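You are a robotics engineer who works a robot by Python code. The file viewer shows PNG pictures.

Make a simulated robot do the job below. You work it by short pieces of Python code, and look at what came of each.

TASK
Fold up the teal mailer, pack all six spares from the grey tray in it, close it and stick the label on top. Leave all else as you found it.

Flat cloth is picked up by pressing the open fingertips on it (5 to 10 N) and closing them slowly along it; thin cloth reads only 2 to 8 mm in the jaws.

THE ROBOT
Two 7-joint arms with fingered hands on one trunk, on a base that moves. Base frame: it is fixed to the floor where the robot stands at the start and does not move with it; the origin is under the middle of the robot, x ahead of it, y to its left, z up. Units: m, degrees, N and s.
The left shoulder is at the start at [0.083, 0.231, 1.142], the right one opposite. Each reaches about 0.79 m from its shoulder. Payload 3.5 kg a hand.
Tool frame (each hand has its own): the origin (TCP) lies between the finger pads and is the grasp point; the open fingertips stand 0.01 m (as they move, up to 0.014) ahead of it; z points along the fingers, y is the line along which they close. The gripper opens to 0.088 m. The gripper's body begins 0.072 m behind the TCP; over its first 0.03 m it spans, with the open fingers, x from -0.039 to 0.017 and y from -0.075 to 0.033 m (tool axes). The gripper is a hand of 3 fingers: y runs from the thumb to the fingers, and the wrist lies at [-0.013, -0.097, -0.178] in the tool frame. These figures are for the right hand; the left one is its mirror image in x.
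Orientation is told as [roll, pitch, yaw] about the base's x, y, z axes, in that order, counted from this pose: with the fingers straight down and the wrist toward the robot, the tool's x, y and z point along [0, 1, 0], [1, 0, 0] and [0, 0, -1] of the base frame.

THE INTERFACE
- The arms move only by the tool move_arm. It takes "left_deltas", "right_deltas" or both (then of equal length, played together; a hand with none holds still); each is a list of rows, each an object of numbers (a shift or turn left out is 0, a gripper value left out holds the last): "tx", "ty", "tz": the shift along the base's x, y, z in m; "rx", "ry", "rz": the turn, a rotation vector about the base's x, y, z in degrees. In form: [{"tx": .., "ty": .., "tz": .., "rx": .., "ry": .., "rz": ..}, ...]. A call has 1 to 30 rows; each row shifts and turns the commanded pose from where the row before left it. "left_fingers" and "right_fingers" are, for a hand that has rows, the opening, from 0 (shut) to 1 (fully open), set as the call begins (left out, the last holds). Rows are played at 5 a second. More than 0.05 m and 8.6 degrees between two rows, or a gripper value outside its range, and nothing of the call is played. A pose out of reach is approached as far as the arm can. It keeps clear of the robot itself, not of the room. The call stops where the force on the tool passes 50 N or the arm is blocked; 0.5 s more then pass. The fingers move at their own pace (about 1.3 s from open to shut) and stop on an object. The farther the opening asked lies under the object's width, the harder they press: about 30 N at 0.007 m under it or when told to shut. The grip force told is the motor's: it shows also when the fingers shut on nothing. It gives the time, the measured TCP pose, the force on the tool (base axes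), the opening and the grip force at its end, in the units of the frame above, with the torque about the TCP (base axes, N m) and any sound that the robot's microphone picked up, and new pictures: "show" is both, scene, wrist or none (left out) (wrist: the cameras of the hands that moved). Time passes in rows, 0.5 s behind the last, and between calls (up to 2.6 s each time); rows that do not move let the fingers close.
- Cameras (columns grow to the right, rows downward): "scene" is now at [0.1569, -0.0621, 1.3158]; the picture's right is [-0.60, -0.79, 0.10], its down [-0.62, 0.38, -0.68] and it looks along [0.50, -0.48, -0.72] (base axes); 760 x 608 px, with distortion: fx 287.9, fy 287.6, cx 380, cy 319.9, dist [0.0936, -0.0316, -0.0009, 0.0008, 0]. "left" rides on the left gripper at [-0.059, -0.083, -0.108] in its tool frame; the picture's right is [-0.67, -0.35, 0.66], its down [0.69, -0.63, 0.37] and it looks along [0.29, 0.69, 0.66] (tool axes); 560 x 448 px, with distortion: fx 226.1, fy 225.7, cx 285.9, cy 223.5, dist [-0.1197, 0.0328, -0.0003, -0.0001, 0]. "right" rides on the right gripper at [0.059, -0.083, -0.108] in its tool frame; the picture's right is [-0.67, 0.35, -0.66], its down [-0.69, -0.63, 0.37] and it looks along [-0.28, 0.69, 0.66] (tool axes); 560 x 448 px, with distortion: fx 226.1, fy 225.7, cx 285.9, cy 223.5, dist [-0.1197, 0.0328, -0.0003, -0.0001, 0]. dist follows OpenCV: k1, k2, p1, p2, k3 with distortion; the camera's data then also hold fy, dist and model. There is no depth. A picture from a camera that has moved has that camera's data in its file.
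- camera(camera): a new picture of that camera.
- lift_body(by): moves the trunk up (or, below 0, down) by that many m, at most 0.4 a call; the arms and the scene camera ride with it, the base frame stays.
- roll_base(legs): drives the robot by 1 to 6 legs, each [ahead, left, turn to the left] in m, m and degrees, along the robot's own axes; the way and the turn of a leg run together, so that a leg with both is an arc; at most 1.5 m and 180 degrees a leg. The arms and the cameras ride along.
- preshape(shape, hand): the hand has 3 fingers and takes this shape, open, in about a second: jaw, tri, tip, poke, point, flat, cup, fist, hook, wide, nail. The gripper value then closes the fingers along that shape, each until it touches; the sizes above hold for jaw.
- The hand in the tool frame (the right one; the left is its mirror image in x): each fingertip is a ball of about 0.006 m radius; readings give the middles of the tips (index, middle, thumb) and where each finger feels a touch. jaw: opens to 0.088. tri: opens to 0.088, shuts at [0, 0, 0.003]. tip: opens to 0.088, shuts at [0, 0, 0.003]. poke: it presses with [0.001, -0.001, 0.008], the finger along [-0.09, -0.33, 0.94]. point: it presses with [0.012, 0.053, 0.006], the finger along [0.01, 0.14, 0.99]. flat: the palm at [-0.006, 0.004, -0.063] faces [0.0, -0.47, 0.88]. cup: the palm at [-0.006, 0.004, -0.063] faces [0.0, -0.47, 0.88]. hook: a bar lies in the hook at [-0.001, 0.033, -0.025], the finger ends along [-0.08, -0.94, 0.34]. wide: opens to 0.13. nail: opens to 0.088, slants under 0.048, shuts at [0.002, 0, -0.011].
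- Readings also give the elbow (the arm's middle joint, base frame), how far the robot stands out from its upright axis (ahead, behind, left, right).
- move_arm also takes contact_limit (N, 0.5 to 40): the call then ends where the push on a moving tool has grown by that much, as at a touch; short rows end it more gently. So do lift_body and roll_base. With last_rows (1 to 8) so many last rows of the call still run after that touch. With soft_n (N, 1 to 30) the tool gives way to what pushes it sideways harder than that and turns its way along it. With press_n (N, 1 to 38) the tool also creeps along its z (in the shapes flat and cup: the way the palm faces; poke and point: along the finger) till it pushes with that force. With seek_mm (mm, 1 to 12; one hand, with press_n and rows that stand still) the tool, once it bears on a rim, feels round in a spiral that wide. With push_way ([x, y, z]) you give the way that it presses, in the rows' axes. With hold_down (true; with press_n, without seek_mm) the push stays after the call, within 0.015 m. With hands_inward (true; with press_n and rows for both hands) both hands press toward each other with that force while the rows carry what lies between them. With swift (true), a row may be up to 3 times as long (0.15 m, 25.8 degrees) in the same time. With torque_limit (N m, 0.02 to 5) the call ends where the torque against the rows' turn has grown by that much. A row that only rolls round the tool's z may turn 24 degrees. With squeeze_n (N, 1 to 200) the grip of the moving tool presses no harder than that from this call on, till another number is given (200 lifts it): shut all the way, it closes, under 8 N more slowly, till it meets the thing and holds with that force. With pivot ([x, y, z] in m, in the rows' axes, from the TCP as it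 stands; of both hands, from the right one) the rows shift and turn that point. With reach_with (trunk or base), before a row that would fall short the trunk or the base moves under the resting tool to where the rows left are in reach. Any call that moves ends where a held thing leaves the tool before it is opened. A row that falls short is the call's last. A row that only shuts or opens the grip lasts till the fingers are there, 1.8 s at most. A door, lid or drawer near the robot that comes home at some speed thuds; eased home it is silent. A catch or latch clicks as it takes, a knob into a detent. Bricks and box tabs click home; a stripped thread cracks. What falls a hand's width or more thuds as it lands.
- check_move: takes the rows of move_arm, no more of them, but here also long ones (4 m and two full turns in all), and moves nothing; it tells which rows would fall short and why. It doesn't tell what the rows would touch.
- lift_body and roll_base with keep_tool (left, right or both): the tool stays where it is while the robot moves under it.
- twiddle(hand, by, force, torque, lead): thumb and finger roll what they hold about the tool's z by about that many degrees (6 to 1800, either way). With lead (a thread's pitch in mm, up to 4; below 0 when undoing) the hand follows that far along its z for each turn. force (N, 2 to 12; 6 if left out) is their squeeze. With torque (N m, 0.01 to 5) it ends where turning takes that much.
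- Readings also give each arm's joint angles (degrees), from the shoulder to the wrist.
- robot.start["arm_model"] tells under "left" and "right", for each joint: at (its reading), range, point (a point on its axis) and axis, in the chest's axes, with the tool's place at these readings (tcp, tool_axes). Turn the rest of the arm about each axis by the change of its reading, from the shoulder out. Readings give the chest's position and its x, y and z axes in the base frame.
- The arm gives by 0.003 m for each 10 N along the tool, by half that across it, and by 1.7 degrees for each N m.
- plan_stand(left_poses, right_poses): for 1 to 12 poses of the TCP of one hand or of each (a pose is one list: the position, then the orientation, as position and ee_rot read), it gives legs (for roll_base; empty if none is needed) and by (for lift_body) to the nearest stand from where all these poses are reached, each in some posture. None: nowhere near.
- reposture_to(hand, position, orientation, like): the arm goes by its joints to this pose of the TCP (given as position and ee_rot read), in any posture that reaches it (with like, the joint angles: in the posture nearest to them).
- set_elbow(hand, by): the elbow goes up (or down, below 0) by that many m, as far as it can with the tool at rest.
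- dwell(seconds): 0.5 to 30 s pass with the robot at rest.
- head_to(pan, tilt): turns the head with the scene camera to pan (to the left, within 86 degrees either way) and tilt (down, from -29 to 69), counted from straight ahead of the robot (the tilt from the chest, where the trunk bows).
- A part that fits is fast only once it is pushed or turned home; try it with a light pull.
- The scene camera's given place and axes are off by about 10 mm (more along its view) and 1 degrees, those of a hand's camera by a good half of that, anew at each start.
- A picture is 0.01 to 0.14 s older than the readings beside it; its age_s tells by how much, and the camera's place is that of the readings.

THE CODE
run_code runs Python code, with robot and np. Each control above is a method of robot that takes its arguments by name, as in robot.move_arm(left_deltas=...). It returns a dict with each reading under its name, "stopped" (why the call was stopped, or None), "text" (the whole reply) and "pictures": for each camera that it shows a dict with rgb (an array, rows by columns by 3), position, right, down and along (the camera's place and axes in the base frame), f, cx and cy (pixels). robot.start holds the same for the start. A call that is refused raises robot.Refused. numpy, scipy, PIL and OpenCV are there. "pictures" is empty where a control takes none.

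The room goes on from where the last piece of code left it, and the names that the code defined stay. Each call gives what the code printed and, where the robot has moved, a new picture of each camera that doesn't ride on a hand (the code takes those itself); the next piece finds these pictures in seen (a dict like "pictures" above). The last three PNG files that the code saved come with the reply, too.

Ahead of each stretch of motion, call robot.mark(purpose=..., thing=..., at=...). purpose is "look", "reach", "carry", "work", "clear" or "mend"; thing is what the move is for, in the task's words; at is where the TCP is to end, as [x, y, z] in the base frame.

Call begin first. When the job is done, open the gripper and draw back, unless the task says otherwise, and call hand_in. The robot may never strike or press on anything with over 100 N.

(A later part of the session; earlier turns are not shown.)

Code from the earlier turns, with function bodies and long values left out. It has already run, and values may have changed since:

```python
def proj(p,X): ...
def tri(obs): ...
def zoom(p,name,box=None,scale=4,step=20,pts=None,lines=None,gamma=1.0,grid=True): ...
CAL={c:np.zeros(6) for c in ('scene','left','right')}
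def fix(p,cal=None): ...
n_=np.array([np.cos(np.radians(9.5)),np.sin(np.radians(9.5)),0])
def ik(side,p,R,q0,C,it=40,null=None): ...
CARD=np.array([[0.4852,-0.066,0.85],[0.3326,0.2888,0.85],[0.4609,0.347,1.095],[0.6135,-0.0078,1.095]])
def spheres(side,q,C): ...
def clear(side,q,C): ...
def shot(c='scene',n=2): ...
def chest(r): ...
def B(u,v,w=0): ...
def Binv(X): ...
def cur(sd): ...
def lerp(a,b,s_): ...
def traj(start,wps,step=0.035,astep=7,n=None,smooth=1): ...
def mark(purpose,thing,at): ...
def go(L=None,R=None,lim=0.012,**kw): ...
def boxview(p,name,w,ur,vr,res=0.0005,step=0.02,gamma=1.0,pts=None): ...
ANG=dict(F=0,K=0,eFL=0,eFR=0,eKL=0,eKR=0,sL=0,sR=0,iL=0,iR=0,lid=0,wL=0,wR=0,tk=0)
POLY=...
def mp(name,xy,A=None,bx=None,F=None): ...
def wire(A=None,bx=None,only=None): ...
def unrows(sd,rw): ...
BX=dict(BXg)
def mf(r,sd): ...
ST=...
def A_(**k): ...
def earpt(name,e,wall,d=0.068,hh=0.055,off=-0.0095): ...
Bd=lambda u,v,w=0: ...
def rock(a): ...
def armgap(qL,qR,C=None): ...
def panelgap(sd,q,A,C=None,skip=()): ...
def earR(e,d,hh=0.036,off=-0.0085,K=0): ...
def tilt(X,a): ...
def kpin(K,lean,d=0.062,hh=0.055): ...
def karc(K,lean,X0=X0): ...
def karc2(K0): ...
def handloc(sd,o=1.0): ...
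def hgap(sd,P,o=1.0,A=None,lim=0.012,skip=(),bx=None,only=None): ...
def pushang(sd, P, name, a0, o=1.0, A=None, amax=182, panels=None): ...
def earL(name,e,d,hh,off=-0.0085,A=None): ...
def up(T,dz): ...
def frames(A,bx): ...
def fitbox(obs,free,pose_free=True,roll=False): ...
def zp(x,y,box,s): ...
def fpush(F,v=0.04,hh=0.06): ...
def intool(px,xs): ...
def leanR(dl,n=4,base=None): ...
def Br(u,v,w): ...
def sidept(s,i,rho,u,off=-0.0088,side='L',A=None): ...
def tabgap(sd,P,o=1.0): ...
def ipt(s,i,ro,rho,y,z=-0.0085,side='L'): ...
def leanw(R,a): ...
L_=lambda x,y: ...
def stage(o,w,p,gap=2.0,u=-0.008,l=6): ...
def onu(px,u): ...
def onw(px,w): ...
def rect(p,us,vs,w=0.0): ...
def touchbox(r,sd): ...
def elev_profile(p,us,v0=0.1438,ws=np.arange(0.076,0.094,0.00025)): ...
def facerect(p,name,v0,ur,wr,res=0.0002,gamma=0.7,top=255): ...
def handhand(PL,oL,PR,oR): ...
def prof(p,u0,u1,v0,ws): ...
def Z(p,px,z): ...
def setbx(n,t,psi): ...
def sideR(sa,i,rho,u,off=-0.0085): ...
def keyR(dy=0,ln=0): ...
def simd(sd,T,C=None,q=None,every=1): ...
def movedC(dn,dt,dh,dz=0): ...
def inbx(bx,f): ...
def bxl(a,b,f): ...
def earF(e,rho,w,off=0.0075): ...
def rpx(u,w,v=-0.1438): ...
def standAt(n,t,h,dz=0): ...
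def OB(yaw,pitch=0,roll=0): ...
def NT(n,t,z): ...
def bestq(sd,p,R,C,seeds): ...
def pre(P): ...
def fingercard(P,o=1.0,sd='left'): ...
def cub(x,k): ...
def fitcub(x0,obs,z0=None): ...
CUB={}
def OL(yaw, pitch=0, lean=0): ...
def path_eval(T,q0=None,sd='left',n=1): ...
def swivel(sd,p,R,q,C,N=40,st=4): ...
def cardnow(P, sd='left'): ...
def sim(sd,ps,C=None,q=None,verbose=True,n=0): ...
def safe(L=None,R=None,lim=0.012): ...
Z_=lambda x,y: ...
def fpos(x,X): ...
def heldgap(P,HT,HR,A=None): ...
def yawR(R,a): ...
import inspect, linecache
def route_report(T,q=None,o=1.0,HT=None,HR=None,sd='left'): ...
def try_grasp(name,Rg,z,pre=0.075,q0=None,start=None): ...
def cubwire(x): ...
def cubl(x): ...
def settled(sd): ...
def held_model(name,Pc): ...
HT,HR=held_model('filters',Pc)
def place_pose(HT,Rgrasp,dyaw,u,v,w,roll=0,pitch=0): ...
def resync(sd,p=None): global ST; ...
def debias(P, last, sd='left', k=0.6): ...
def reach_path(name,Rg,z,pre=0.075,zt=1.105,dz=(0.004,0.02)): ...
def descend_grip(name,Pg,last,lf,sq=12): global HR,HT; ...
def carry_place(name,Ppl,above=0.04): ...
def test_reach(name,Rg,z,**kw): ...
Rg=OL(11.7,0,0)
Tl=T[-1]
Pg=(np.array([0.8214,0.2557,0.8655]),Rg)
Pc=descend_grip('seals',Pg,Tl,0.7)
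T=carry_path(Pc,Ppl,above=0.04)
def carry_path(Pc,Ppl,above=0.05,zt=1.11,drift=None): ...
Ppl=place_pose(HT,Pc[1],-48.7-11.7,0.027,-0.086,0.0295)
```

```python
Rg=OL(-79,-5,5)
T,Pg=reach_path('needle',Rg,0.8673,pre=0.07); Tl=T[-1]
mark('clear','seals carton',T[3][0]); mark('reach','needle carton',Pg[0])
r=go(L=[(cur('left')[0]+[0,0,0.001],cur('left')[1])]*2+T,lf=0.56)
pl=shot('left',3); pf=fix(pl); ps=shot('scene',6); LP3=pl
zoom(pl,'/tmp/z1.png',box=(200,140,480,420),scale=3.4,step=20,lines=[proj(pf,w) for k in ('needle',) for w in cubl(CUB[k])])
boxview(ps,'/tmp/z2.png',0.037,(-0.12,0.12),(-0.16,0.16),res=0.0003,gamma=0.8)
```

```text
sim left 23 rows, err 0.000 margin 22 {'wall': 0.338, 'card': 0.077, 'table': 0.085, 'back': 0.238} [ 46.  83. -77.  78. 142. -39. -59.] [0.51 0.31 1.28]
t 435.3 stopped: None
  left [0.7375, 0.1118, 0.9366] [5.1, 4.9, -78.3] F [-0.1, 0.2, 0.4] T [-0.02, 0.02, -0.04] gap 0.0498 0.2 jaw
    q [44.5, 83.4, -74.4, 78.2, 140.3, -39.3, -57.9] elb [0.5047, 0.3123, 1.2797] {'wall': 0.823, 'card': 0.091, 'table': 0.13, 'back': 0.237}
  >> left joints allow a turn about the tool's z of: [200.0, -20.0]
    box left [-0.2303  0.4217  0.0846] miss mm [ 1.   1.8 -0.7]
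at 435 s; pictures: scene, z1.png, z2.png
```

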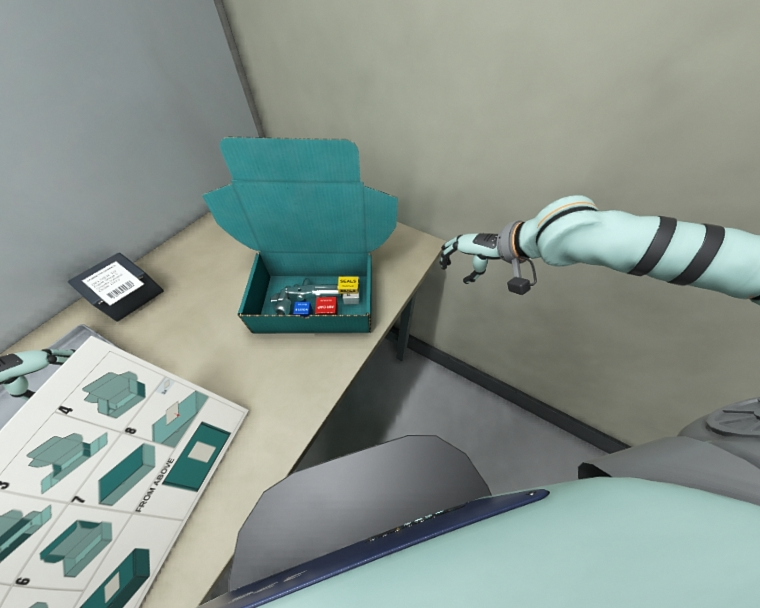

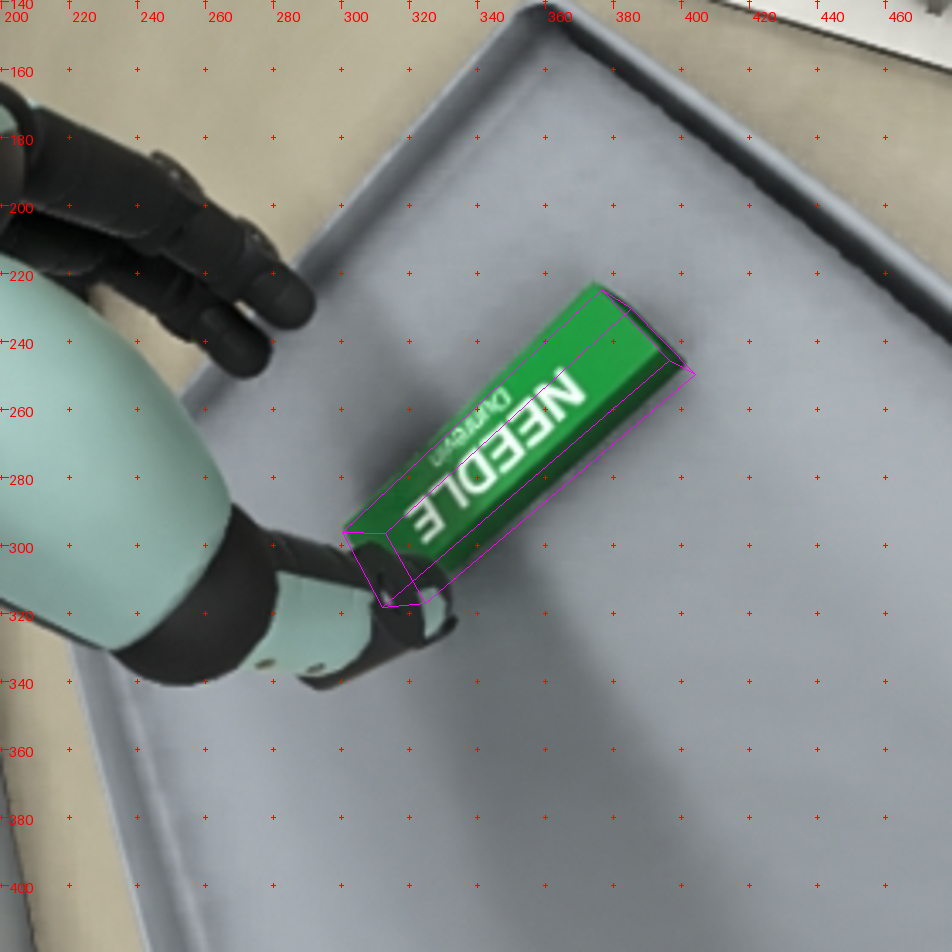

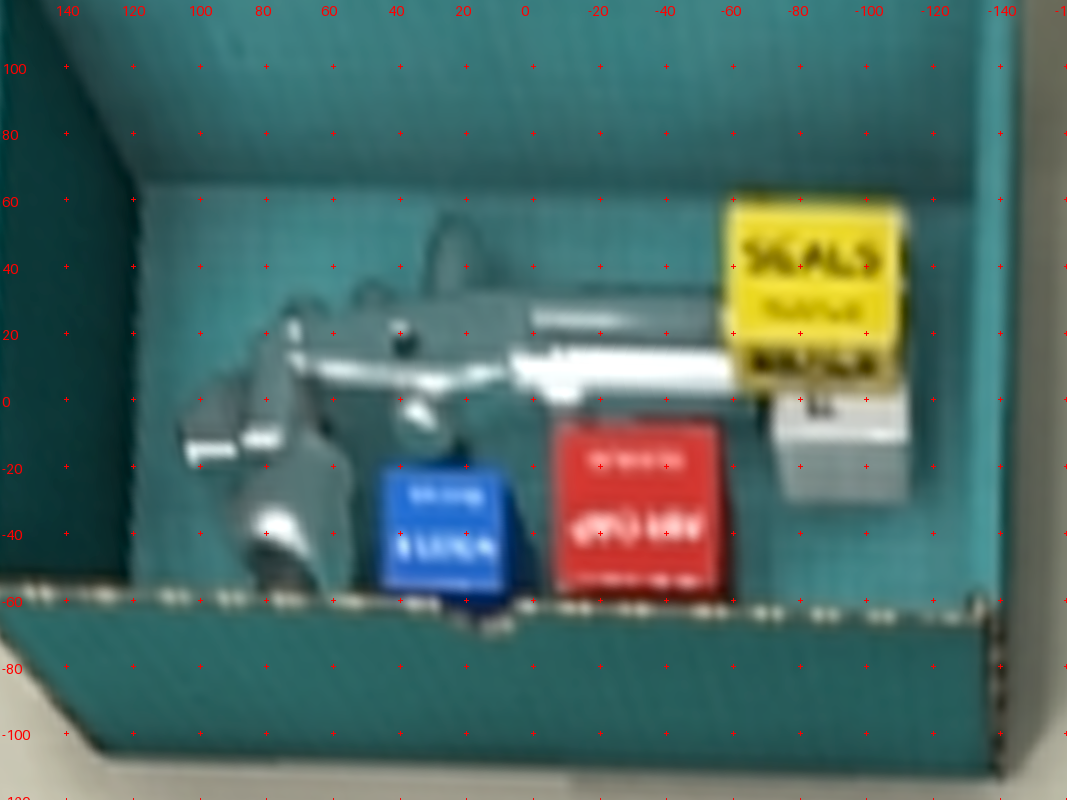

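```python
CUB['needle'][:2]=[0.7408,0.1085]
Pg=(np.array([0.7408,0.1087,0.8670]),Rg); print(cardnow(Pg))
Pc=descend_grip('needle',Pg,Tl,0.44)
Ppl=place_pose(HT,Pc[1],-48.7+79,-0.035,-0.005,0.039); print(Binv(Ppl[0]))
T=carry_path(Pc,Ppl,above=0.04); q=route_report(T+[Ppl],o=0.4,HT=HT,HR=HR)
```

```text
((np.float64(0.0), 22, 0.048), (np.float64(0.0), 26, 0.032))
sim left 6 rows, err 0.000 margin 21 {'wall': 0.819, 'card': 0.048, 'table': 0.06, 'back': 0.234} [ 39.  73. -72.  66. 143. -38. -67.] [0.51 0.29 1.22]
t 436.9 stopped: None
  left [0.7422, 0.1094, 0.8667] [4.7, 4.8, -78.9] F [0.1, -0.7, 0.3] T [-0.01, -0.01, 0.02] gap 0.0379 0.1 jaw
    q [39.4, 72.9, -72.5, 65.8, 143.6, -38.5, -67.7] elb [0.5098, 0.2882, 1.2279] {'wall': 0.82, 'card': 0.05, 'table': 0.061, 'back': 0.233}
  >> left joints allow a turn about the tool's z of: [50.0, -20.0]
    box left [-0.2254  0.4236  0.0147] miss mm [ 0.9 -0.2  0.1]
t 438.2 stopped: None
  left [0.7426, 0.1093, 0.8668] [5.0, 4.8, -78.9] F [0.1, 0.4, -0.3] T [-0.04, -0.01, -0.01] gap 0.0169 11.8 jaw
    q [39.4, 72.8, -72.5, 65.7, 143.6, -38.5, -67.7] elb [0.5102, 0.2836, 1.2252] {'wall': 0.82, 'card': 0.049, 'table': 0.061, 'back': 0.233}
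  >> left_mean force: [0.21, 0.14, 0.13]
  >> left_touch: [[-0.0045, 0.0069, 0.003], [0.0083, 0.0077, 0.0044], [0.0, -0.0155, 0.0021]]
  >> right_mean force: [0.06, -0.03, -0.2]
  >> left joints allow a turn about the tool's z of: [50.0, -20.0]
[-0.0353 -0.0031  0.0511]
0 [ 0.746 -0.014  0.903] [ 42.  78. -75.  73. 142. -38. -63.] elb z 1.251 mg 22 0.071 {'card': 0.19} {} {}
1 [ 0.741 -0.014  0.939] [ 46.  84. -76.  80. 140. -38. -57.] elb z 1.279 mg 24 0.086 {'card': 0.168} {} {}
2 [ 0.736 -0.018  0.974] [ 50.  88. -77.  85. 138. -39. -51.] elb z 1.303 mg 26 0.073 {'card': 0.145} {} {}
3 [ 0.73  -0.023  1.01 ] [ 54.  92. -78.  90. 135. -41. -44.] elb z 1.325 mg 29 0.07 {'card': 0.121} {} {}
4 [ 0.724 -0.037  1.041] [ 59.  94. -79.  94. 131. -44. -35.] elb z 1.339 mg 33 0.075 {'card': 0.098} {} {}
5 [ 0.718 -0.063  1.065] [ 65.  94. -80.  97. 126. -46. -24.] elb z 1.346 mg 38 0.083 {'card': 0.078} {} {}
6 [ 0.714 -0.097  1.076] [ 69.  90. -81.  97. 119. -47. -12.] elb z 1.345 mg 45 0.083 {'card': 0.065} {} {}
7 [ 0.71  -0.132  1.086] [ 73.  86. -82.  97. 113. -49.  -1.] elb z 1.345 mg 47 0.087 {'card': 0.062} {} {}
8 [ 0.705 -0.166  1.097] [ 77.  81. -83.  95. 109. -51.   8.] elb z 1.346 mg 49 0.094 {'card': 0.079} {} {}
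9 [ 0.694 -0.199  1.101] [ 80.  77. -84.  95. 105. -53.  18.] elb z 1.347 mg 49 0.102 {'card': 0.103} {} {}
10 [ 0.678 -0.231  1.1  ] [ 83.  72. -86.  95. 100. -54.  29.] elb z 1.348 mg 49 0.115 {'card': 0.129} {} {}
11 [ 0.652 -0.255  1.09 ] [ 84.  68. -88.  97.  93. -54.  40.] elb z 1.346 mg 47 0.119 {'card': 0.148} {} {}
12 [ 0.627 -0.279  1.079] [ 85.  64. -89.  98.  88. -56.  51.] elb z 1.342 mg 46 0.125 {'card': 0.156} {} {}
13 [ 0.602 -0.303  1.069] [ 86.  58. -90.  98.  84. -59.  60.] elb z 1.337 mg 46 0.138 {'card': 0.169} {} {}
14 [ 0.577 -0.327  1.058] [ 87.  53. -91.  97.  81. -61.  69.] elb z 1.331 mg 47 0.141 {'card': 0.185} {} {}
15 [ 0.552 -0.35   1.047] [ 87.  47. -92.  95.  79. -64.  77.] elb z 1.324 mg 49 0.146 {'card': 0.202} {} {}
16 [ 0.527 -0.374  1.036] [ 88.  41. -92.  92.  78. -67.  83.] elb z 1.316 mg 52 0.148 {'card': 0.222} {} {}
17 [ 0.508 -0.392  1.011] [ 86.  35. -93.  88.  75. -68.  87.] elb z 1.299 mg 54 0.142 {'card': 0.235} {} {}
18 [ 0.496 -0.403  0.979] [ 84.  30. -94.  84.  72. -66.  89.] elb z 1.276 mg 53 0.125 {'card': 0.241} {} {}
19 [ 0.493 -0.405  0.943] [ 80.  27. -95.  80.  67. -64.  89.] elb z 1.252 mg 50 0.106 {'card': 0.239} {} {}
20 [ 0.493 -0.405  0.903] [ 76.  23. -97.  74.  63. -60.  88.] elb z 1.225 mg 46 0.088 {'card': 0.236} {'F': (22.0, 'thumb25')} {'F': (0.025, 14)}
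at 438 s; pictures: scene, z1.png
```

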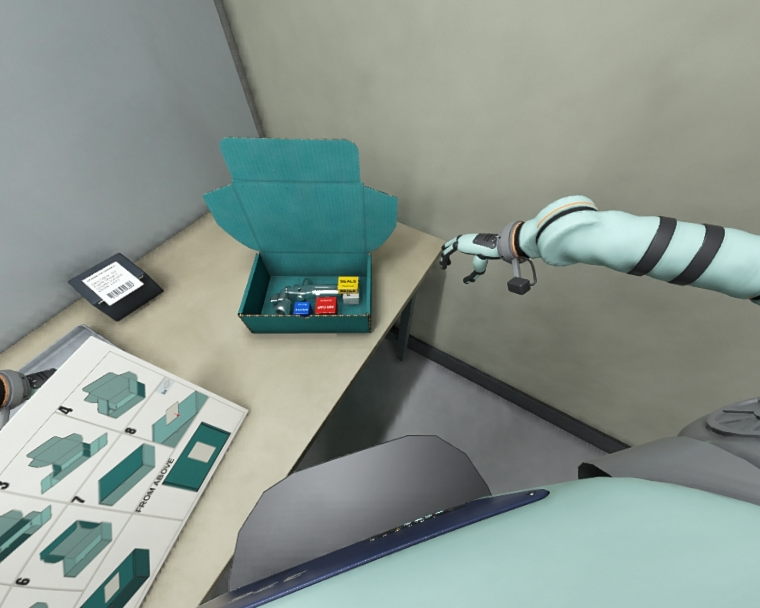

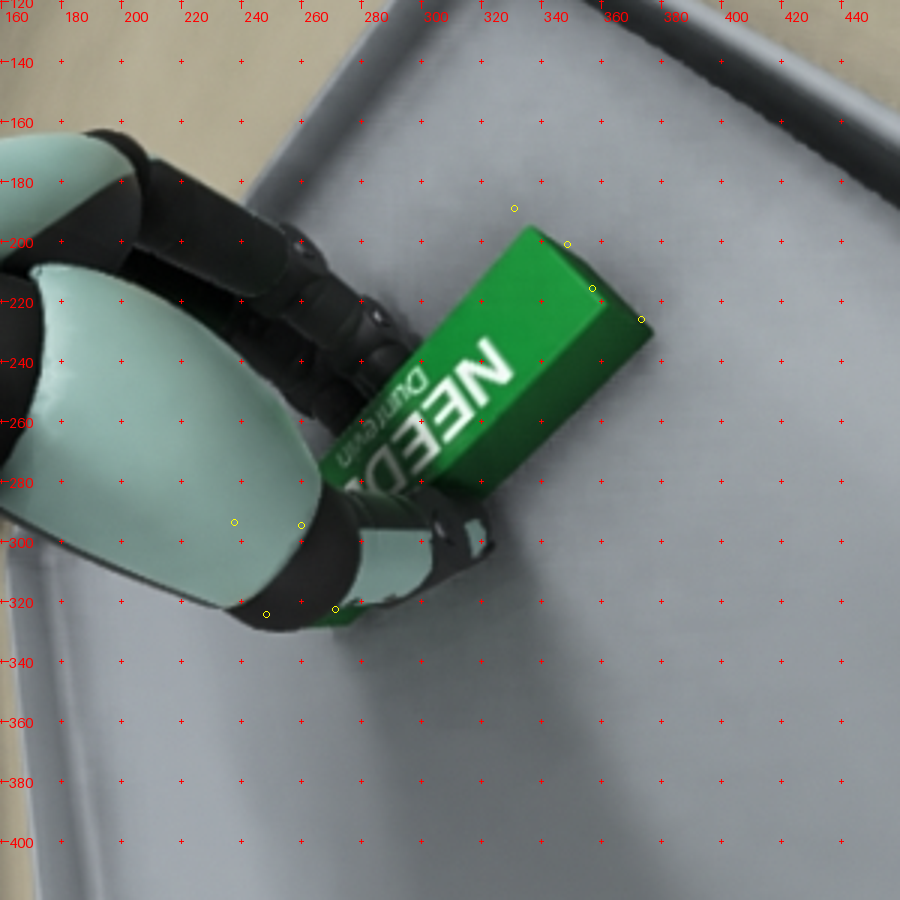

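```python
HT[:,1]-=0.0045
Ppl=place_pose(HT,Pc[1],-48.7+79,-0.036,-0.006,0.0395); print(Binv(Ppl[0]))
pl=carry_place('needle carton',Ppl)
```

```text
[-0.0318 -0.0041  0.0512]
sim left 25 rows, err 0.000 margin 22 {'wall': 0.424, 'card': 0.07, 'table': 0.096, 'back': 0.236} [ 76.  23. -97.  73.  63. -59.  87.] [ 0.52 -0.01  1.23]
t 443.7 stopped: None
  left [0.5526, -0.3222, 0.9051] [4.8, 4.6, -48.5] F [-0.6, 0.3, 6.6] T [-0.02, -0.02, -0.01] gap 0.0142 11.9 jaw
    q [73.2, 23.8, -92.0, 74.1, 61.3, -62.1, 86.6] elb [0.5204, 0.002, 1.2161] {'wall': 0.424, 'card': 0.079, 'table': 0.1, 'back': 0.45}
  >> left_touch: [[-0.0052, 0.0072, 0.0039], [0.009, 0.0072, 0.0045], [0.0003, -0.0152, 0.0014]]
  >> left joints allow a turn about the tool's z of: [30.0, -70.0]
    box left [-0.0325 -0.0065  0.0531] miss mm [-3.  -2.6  2.4]
min [-0.0483 -0.0536  0.0412] max [-0.0251  0.0367  0.0609]
at 444 s; pictures: scene, z1.png
```

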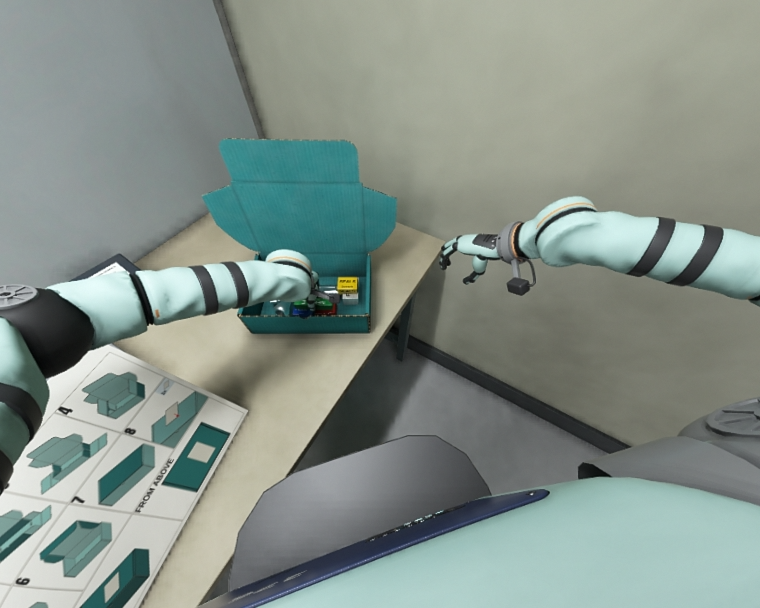

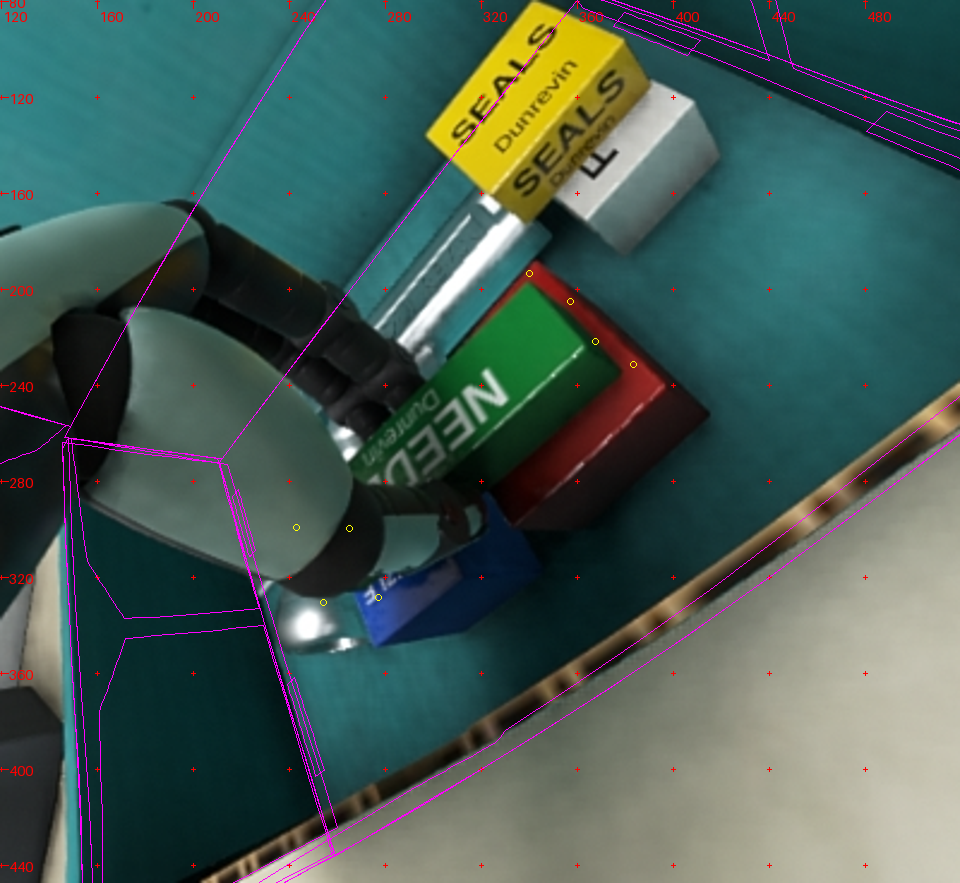

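```python
print(ANG,BX); 
for k in ('lid','wL','wR','tk','K','F','iL','tL'): print(k,(np.array(POLY[k])*1000).round(1).tolist())
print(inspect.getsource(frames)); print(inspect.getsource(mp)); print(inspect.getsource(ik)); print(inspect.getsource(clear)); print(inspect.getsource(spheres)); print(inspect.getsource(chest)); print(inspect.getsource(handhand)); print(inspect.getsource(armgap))
for sd in ('left','right'): print([j['range'] for j in robot.start['arm_model'][sd]['joints']] if 'joints' in robot.start['arm_model'][sd] else robot.start['arm_model'][sd].keys())
print(ST['text'])
print(CARD)
```

```text
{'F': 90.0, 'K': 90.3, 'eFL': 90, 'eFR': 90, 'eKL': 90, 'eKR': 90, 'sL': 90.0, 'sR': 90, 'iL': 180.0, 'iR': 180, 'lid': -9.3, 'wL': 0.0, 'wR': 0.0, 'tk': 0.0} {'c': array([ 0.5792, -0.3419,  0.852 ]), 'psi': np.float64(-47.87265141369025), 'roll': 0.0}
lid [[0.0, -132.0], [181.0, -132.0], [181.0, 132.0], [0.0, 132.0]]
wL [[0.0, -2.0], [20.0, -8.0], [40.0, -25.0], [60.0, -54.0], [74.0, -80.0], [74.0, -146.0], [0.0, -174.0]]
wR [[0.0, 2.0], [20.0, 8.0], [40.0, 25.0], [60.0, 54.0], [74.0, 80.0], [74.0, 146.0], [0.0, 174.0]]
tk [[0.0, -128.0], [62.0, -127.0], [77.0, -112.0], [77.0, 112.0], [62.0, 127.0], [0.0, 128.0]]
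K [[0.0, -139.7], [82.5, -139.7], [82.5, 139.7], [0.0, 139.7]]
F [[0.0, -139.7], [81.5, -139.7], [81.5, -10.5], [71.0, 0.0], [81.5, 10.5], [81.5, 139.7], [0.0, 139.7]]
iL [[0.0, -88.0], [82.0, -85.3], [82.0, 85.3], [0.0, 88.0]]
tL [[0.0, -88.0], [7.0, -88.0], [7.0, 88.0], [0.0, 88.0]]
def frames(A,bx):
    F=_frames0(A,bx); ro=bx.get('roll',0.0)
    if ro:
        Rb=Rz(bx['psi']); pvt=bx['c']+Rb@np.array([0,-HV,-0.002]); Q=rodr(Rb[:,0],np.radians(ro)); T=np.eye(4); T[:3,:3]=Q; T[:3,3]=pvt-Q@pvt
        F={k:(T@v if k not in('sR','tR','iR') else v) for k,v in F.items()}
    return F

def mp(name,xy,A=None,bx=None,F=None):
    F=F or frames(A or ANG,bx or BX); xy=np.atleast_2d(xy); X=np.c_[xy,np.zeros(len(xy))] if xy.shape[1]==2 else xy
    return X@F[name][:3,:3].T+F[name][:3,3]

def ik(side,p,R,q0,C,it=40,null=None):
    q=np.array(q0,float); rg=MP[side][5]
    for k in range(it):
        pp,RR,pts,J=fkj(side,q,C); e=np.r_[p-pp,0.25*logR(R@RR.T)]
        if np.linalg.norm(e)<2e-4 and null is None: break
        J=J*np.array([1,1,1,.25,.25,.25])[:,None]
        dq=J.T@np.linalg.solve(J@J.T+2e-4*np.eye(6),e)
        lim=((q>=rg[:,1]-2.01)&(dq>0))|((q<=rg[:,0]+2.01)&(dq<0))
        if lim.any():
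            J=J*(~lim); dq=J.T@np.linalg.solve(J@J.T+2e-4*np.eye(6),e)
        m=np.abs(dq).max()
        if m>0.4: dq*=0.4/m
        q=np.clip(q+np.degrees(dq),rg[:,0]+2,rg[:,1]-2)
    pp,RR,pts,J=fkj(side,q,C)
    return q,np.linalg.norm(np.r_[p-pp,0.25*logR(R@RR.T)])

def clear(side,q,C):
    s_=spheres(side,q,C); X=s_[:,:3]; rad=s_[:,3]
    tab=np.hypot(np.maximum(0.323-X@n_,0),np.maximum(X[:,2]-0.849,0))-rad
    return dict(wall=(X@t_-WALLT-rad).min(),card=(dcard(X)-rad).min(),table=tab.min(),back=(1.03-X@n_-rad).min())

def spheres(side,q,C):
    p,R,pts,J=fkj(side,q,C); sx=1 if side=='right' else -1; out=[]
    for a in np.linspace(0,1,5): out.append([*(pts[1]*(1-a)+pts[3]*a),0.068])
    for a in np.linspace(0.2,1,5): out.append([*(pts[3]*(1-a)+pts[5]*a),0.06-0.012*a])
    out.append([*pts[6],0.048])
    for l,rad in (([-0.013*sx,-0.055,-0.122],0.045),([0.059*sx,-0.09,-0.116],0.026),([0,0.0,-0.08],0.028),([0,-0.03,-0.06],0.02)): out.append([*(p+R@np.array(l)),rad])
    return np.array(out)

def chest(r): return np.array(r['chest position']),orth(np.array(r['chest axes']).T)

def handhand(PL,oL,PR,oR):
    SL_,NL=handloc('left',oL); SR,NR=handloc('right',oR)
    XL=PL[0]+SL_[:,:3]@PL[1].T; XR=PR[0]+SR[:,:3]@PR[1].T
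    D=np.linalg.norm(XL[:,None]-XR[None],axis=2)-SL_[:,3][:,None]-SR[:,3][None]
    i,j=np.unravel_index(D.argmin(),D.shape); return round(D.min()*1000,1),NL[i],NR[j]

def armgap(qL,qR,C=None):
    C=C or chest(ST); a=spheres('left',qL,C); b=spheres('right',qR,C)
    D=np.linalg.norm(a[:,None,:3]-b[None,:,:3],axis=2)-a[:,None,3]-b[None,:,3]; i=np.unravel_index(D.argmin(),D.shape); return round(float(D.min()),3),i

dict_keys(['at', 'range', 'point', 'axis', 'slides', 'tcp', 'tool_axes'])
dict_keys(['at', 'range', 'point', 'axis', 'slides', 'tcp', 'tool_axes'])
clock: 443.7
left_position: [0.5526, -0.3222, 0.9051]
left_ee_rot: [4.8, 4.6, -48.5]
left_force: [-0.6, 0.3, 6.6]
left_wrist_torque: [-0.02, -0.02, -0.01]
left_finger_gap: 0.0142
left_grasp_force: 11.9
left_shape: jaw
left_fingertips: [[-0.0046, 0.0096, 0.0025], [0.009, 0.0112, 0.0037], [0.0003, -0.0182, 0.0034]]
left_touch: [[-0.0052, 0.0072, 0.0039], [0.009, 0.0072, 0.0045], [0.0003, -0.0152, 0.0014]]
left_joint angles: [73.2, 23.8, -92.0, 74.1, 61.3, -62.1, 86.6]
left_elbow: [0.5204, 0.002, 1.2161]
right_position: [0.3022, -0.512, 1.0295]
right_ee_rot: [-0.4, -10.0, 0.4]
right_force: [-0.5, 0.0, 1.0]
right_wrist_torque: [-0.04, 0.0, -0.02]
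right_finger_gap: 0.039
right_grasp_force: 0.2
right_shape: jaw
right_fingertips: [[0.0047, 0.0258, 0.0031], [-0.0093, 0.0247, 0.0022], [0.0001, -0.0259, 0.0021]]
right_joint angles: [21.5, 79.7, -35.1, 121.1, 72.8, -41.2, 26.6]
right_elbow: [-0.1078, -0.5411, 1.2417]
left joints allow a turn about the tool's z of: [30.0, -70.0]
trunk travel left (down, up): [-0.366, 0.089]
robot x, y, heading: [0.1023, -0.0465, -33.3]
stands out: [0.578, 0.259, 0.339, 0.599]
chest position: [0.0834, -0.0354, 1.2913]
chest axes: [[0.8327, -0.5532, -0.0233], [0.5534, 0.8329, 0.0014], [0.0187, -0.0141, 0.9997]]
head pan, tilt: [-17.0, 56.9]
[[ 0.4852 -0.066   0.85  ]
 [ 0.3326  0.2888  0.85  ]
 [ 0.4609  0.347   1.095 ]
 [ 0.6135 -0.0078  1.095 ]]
at 444 s; pictures: none, as the robot has not moved
```

```python
pr=shot('right',4); pl=shot('left',4); ps=shot('scene',8)
zoom(pr,'/tmp/z1.png',box=(0,0,560,448),scale=2,step=40,lines=[proj(fix(pr),w) for w in wire()])
zoom(ps,'/tmp/z2.png',box=(190,125,410,345),scale=5,step=10,gamma=0.8)
zoom(pl,'/tmp/z3.png',box=(0,0,560,448),scale=2,step=40,gamma=0.7,lines=[proj(fix(pl),w) for w in wire()])
print(robot.start['arm_model']['left']['range'],robot.start['arm_model']['right']['range']); print(CAL)
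```

```text
[[-66.0, 170.0], [-23.0, 147.0], [-147.0, 147.0], [2.0, 144.0], [-164.0, 164.0], [-164.0, 164.0], [-172.0, 172.0]] [[-66.0, 170.0], [-23.0, 147.0], [-147.0, 147.0], [2.0, 144.0], [-164.0, 164.0], [-164.0, 164.0], [-172.0, 172.0]]
{'scene': array([-0.0061, -0.0079,  0.0083, -0.0093,  0.0147,  0.0113]), 'left': array([-0.0031,  0.0032,  0.0165,  0.0015, -0.0045, -0.0042]), 'right': array([ 0.0021, -0.0018, -0.0081, -0.007 , -0.0029, -0.0029])}
at 444 s; pictures: z1.png, z2.png, z3.png
```

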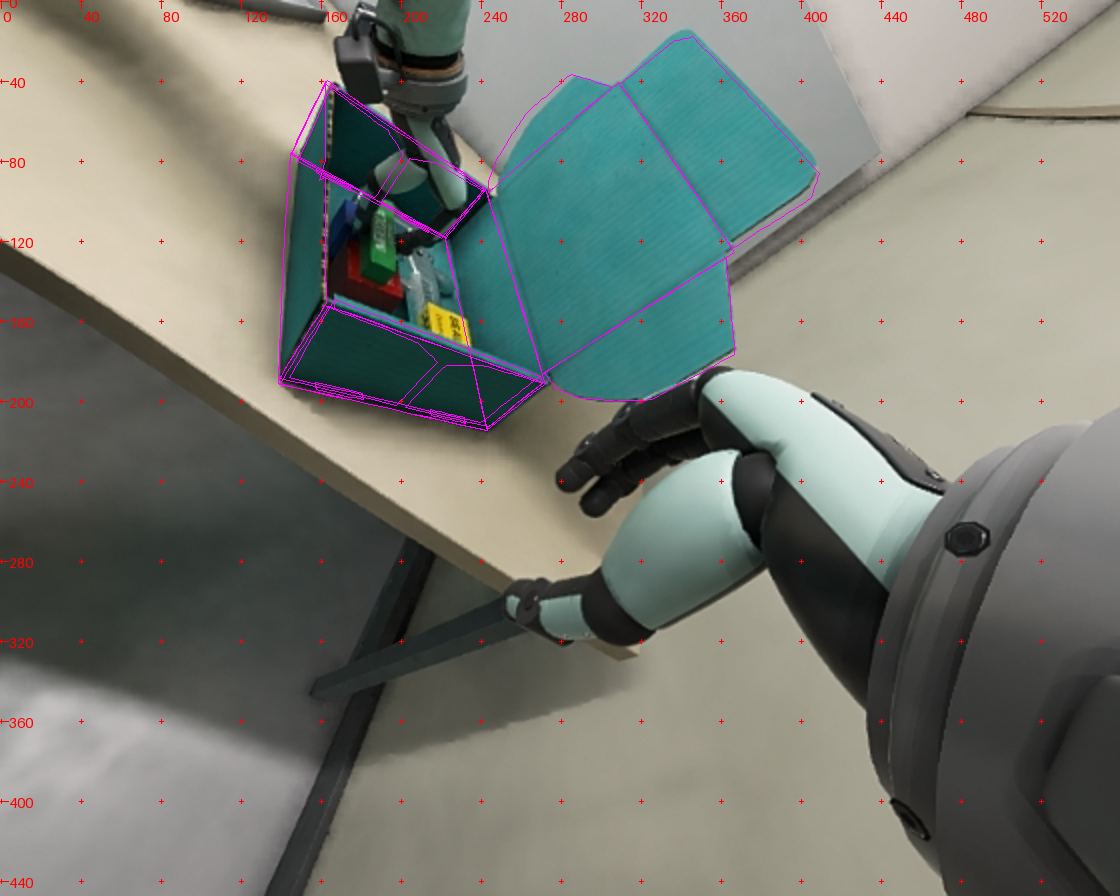

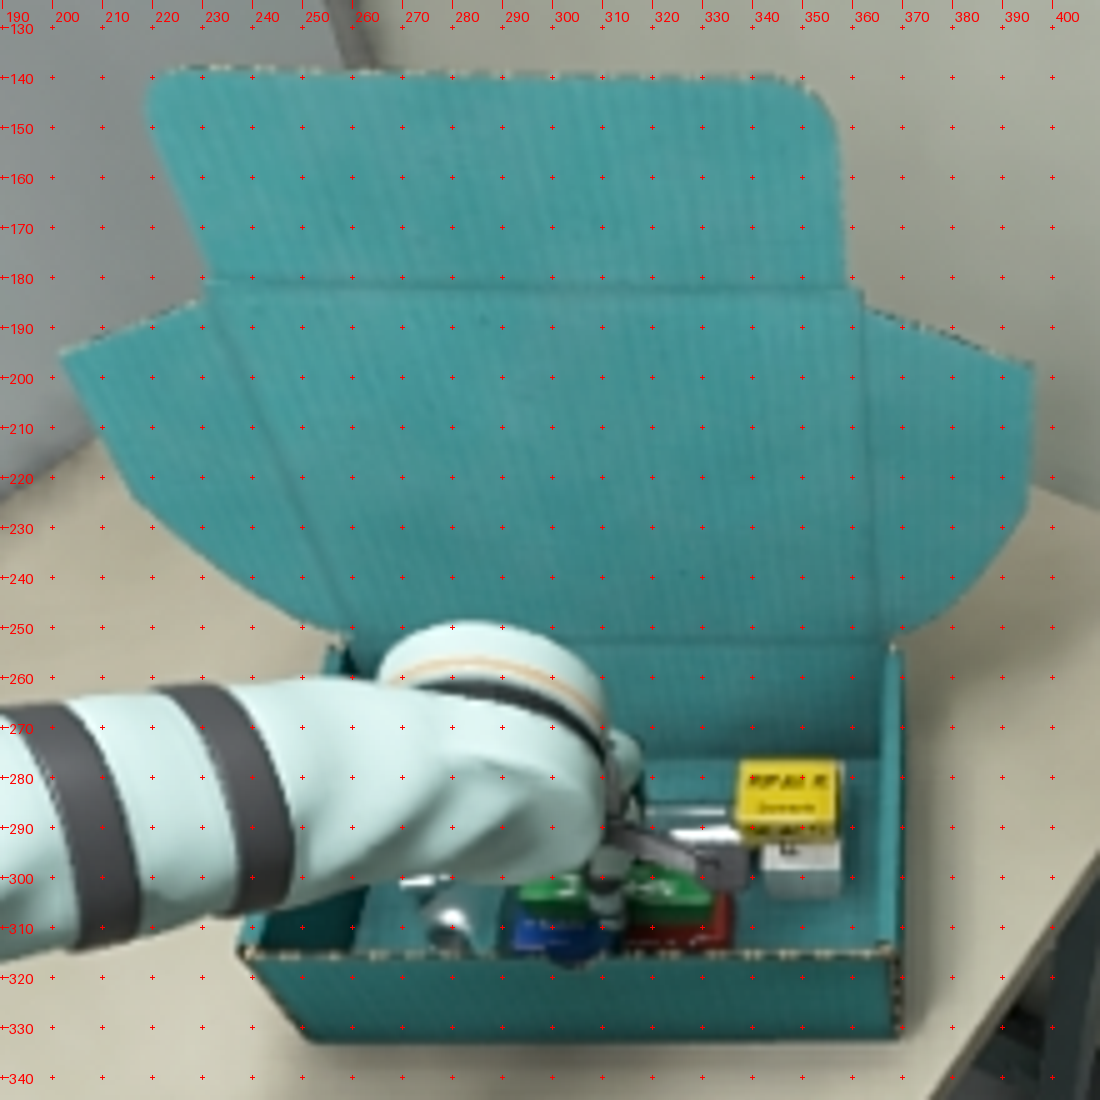

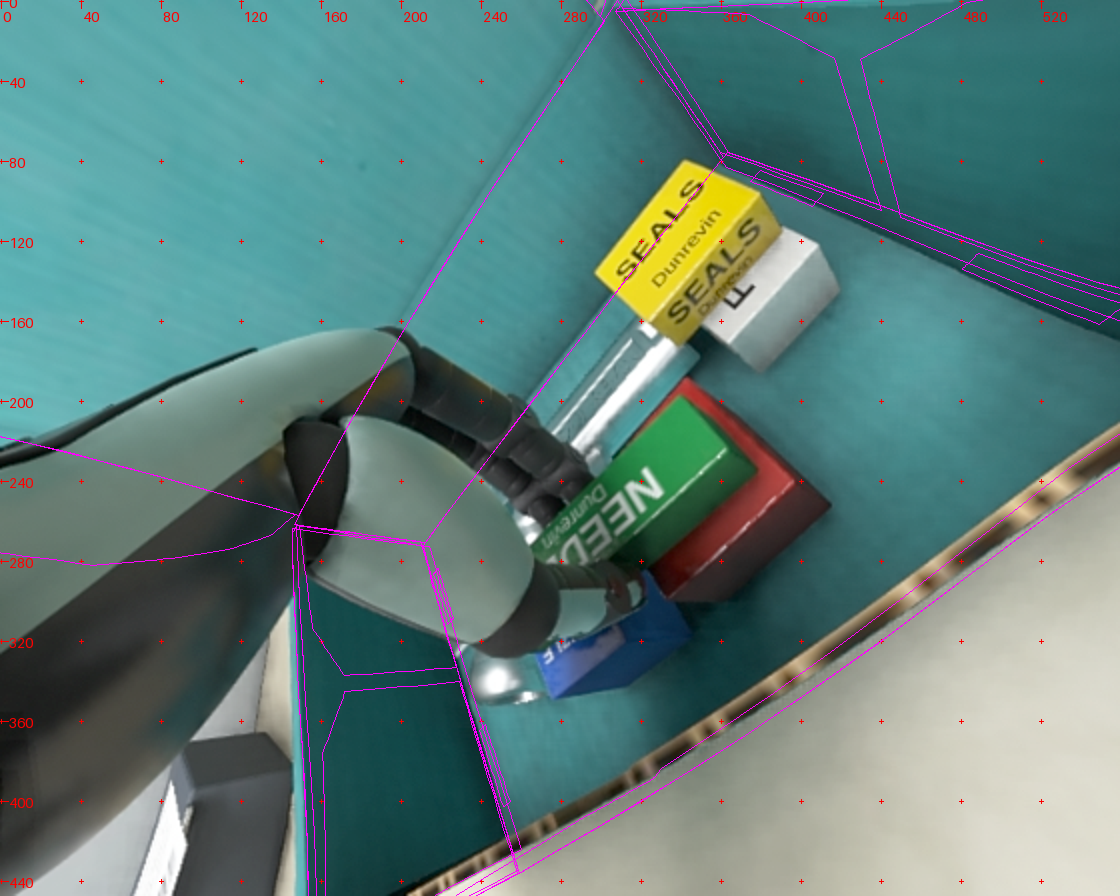

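```python
zoom(pr,'/tmp/z1.png',box=(130,5,420,225),scale=4.5,step=10,gamma=0.8)
```

```text
at 444 s; pictures: z1.png
```

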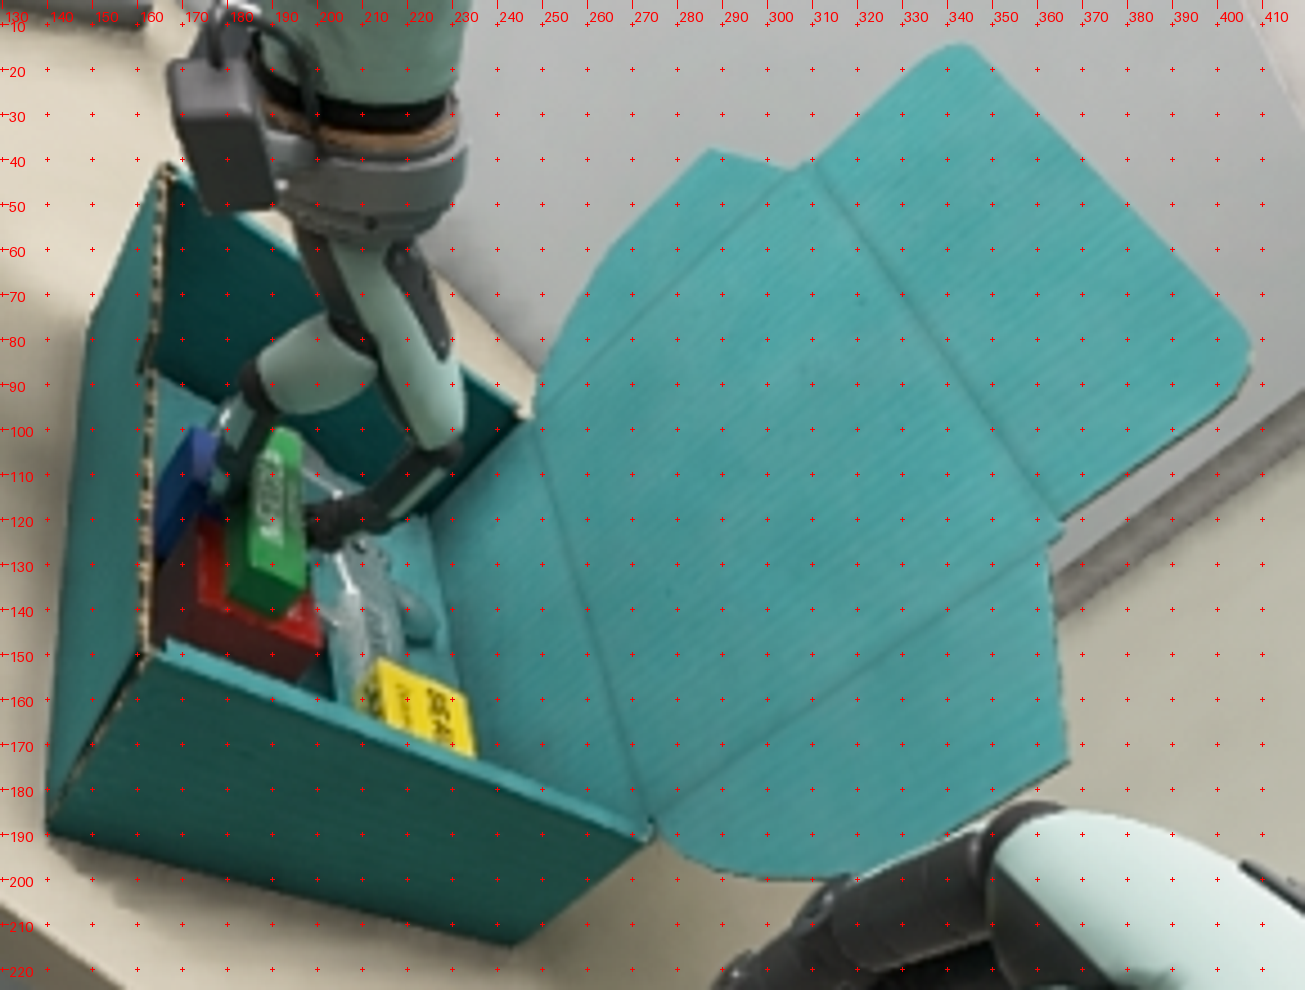

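```python
ZR=lambda x,y:zp(x,y,(130,5),4.5); ZS=lambda x,y:zp(x,y,(190,125),5)
obs=[(pr,'wR',(0.074,0.146),ZR(1069,762)),(pr,'wL',(0.074,-0.146),ZR(711,149)),(pr,'lid',(0.181,-0.128),ZR(1060,521)),(pr,'lid',(0.181,0.128),ZR(817,164)),
 (pr,'lid',(0,-0.132),ZR(648,816)),(pr,'lid',(0,0.132),ZR(535,421)),(pr,'F',(0.0815,-0.1397),ZR(165,164)),(pr,'F',(0.0815,0.1397),ZR(146,652)),
 (pr,'base',(-0.094,-0.144,-0.0024),ZR(46,832)),(pr,'base',(0.0925,-0.144,-0.0024),ZR(512,946)),(pr,'tk',(0.0726,-0.1226),ZR(1251,372)),(pr,'tk',(0.0726,0.1226),ZR(955,44)),
 (ps,'wR',(0.074,0.146),ZS(1033,365)),(ps,'wL',(0.074,-0.146),ZS(60,351)),(ps,'wR',(0.074,0.08),ZS(1028,508)),(ps,'wL',(0.074,-0.08),ZS(133,498)),(ps,'lid',(0.181,-0.128),ZS(848,289)),(ps,'lid',(0.181,0.128),ZS(212,276)),
 (ps,'lid',(0,-0.132),ZS(880,642)),(ps,'lid',(0,0.132),ZS(352,638)),(ps,'F',(0.0815,-0.1397),ZS(246,954)),(ps,'F',(0.0815,0.1397),ZS(893,956)),(ps,'base',(-0.095,-0.144,-0.0024),ZS(903,1037)),(ps,'base',(-0.095,0.142,-0.0024),ZS(308,1040)),
 (ps,'tk',(0.0726,-0.1226),ZS(822,90)),(ps,'tk',(0.0726,0.1226),ZS(152,79))]
BX0=dict(BX); ANG0=dict(ANG)
fitbox(obs,['lid','wL','wR','tk'])
print('wing corners tri',Binv(tri([fix(pr),fix(ps)],[np.array(obs[0][3]),np.array(obs[12][3])])[0] if False else BX['c']))
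zoom(pr,'/tmp/z1.png',box=(130,5,420,225),scale=4,step=20,gamma=0.8,lines=[proj(fix(pr),w) for w in wire()])
zoom(ps,'/tmp/z2.png',box=(190,125,410,345),scale=4.5,step=20,gamma=0.8,lines=[proj(fix(ps),w) for w in wire()])
zoom(pl,'/tmp/z3.png',box=(0,0,560,448),scale=2,step=40,gamma=0.7,lines=[proj(fix(pl),w) for w in wire()])
```

```text
{'lid': -6.5, 'wL': -2.4, 'wR': -1.1, 'tk': 1.3} {'c': array([ 0.5844, -0.3442,  0.852 ]), 'psi': np.float64(-49.4197), 'roll': np.float64(0.0)} nt [ 0.52  -0.436  0.852] res [1.7 1.  1.1 1.3 2.3 2.5 2.1 2.  2.  1.6 2.3 0.3 0.9 1.  0.4 0.5 0.2 0.6 1.2 1.3 1.1 2.5 1.7 1.9 0.7 3. ]
wing corners tri [0. 0. 0.]
at 444 s; pictures: z1.png, z2.png, z3.png
```

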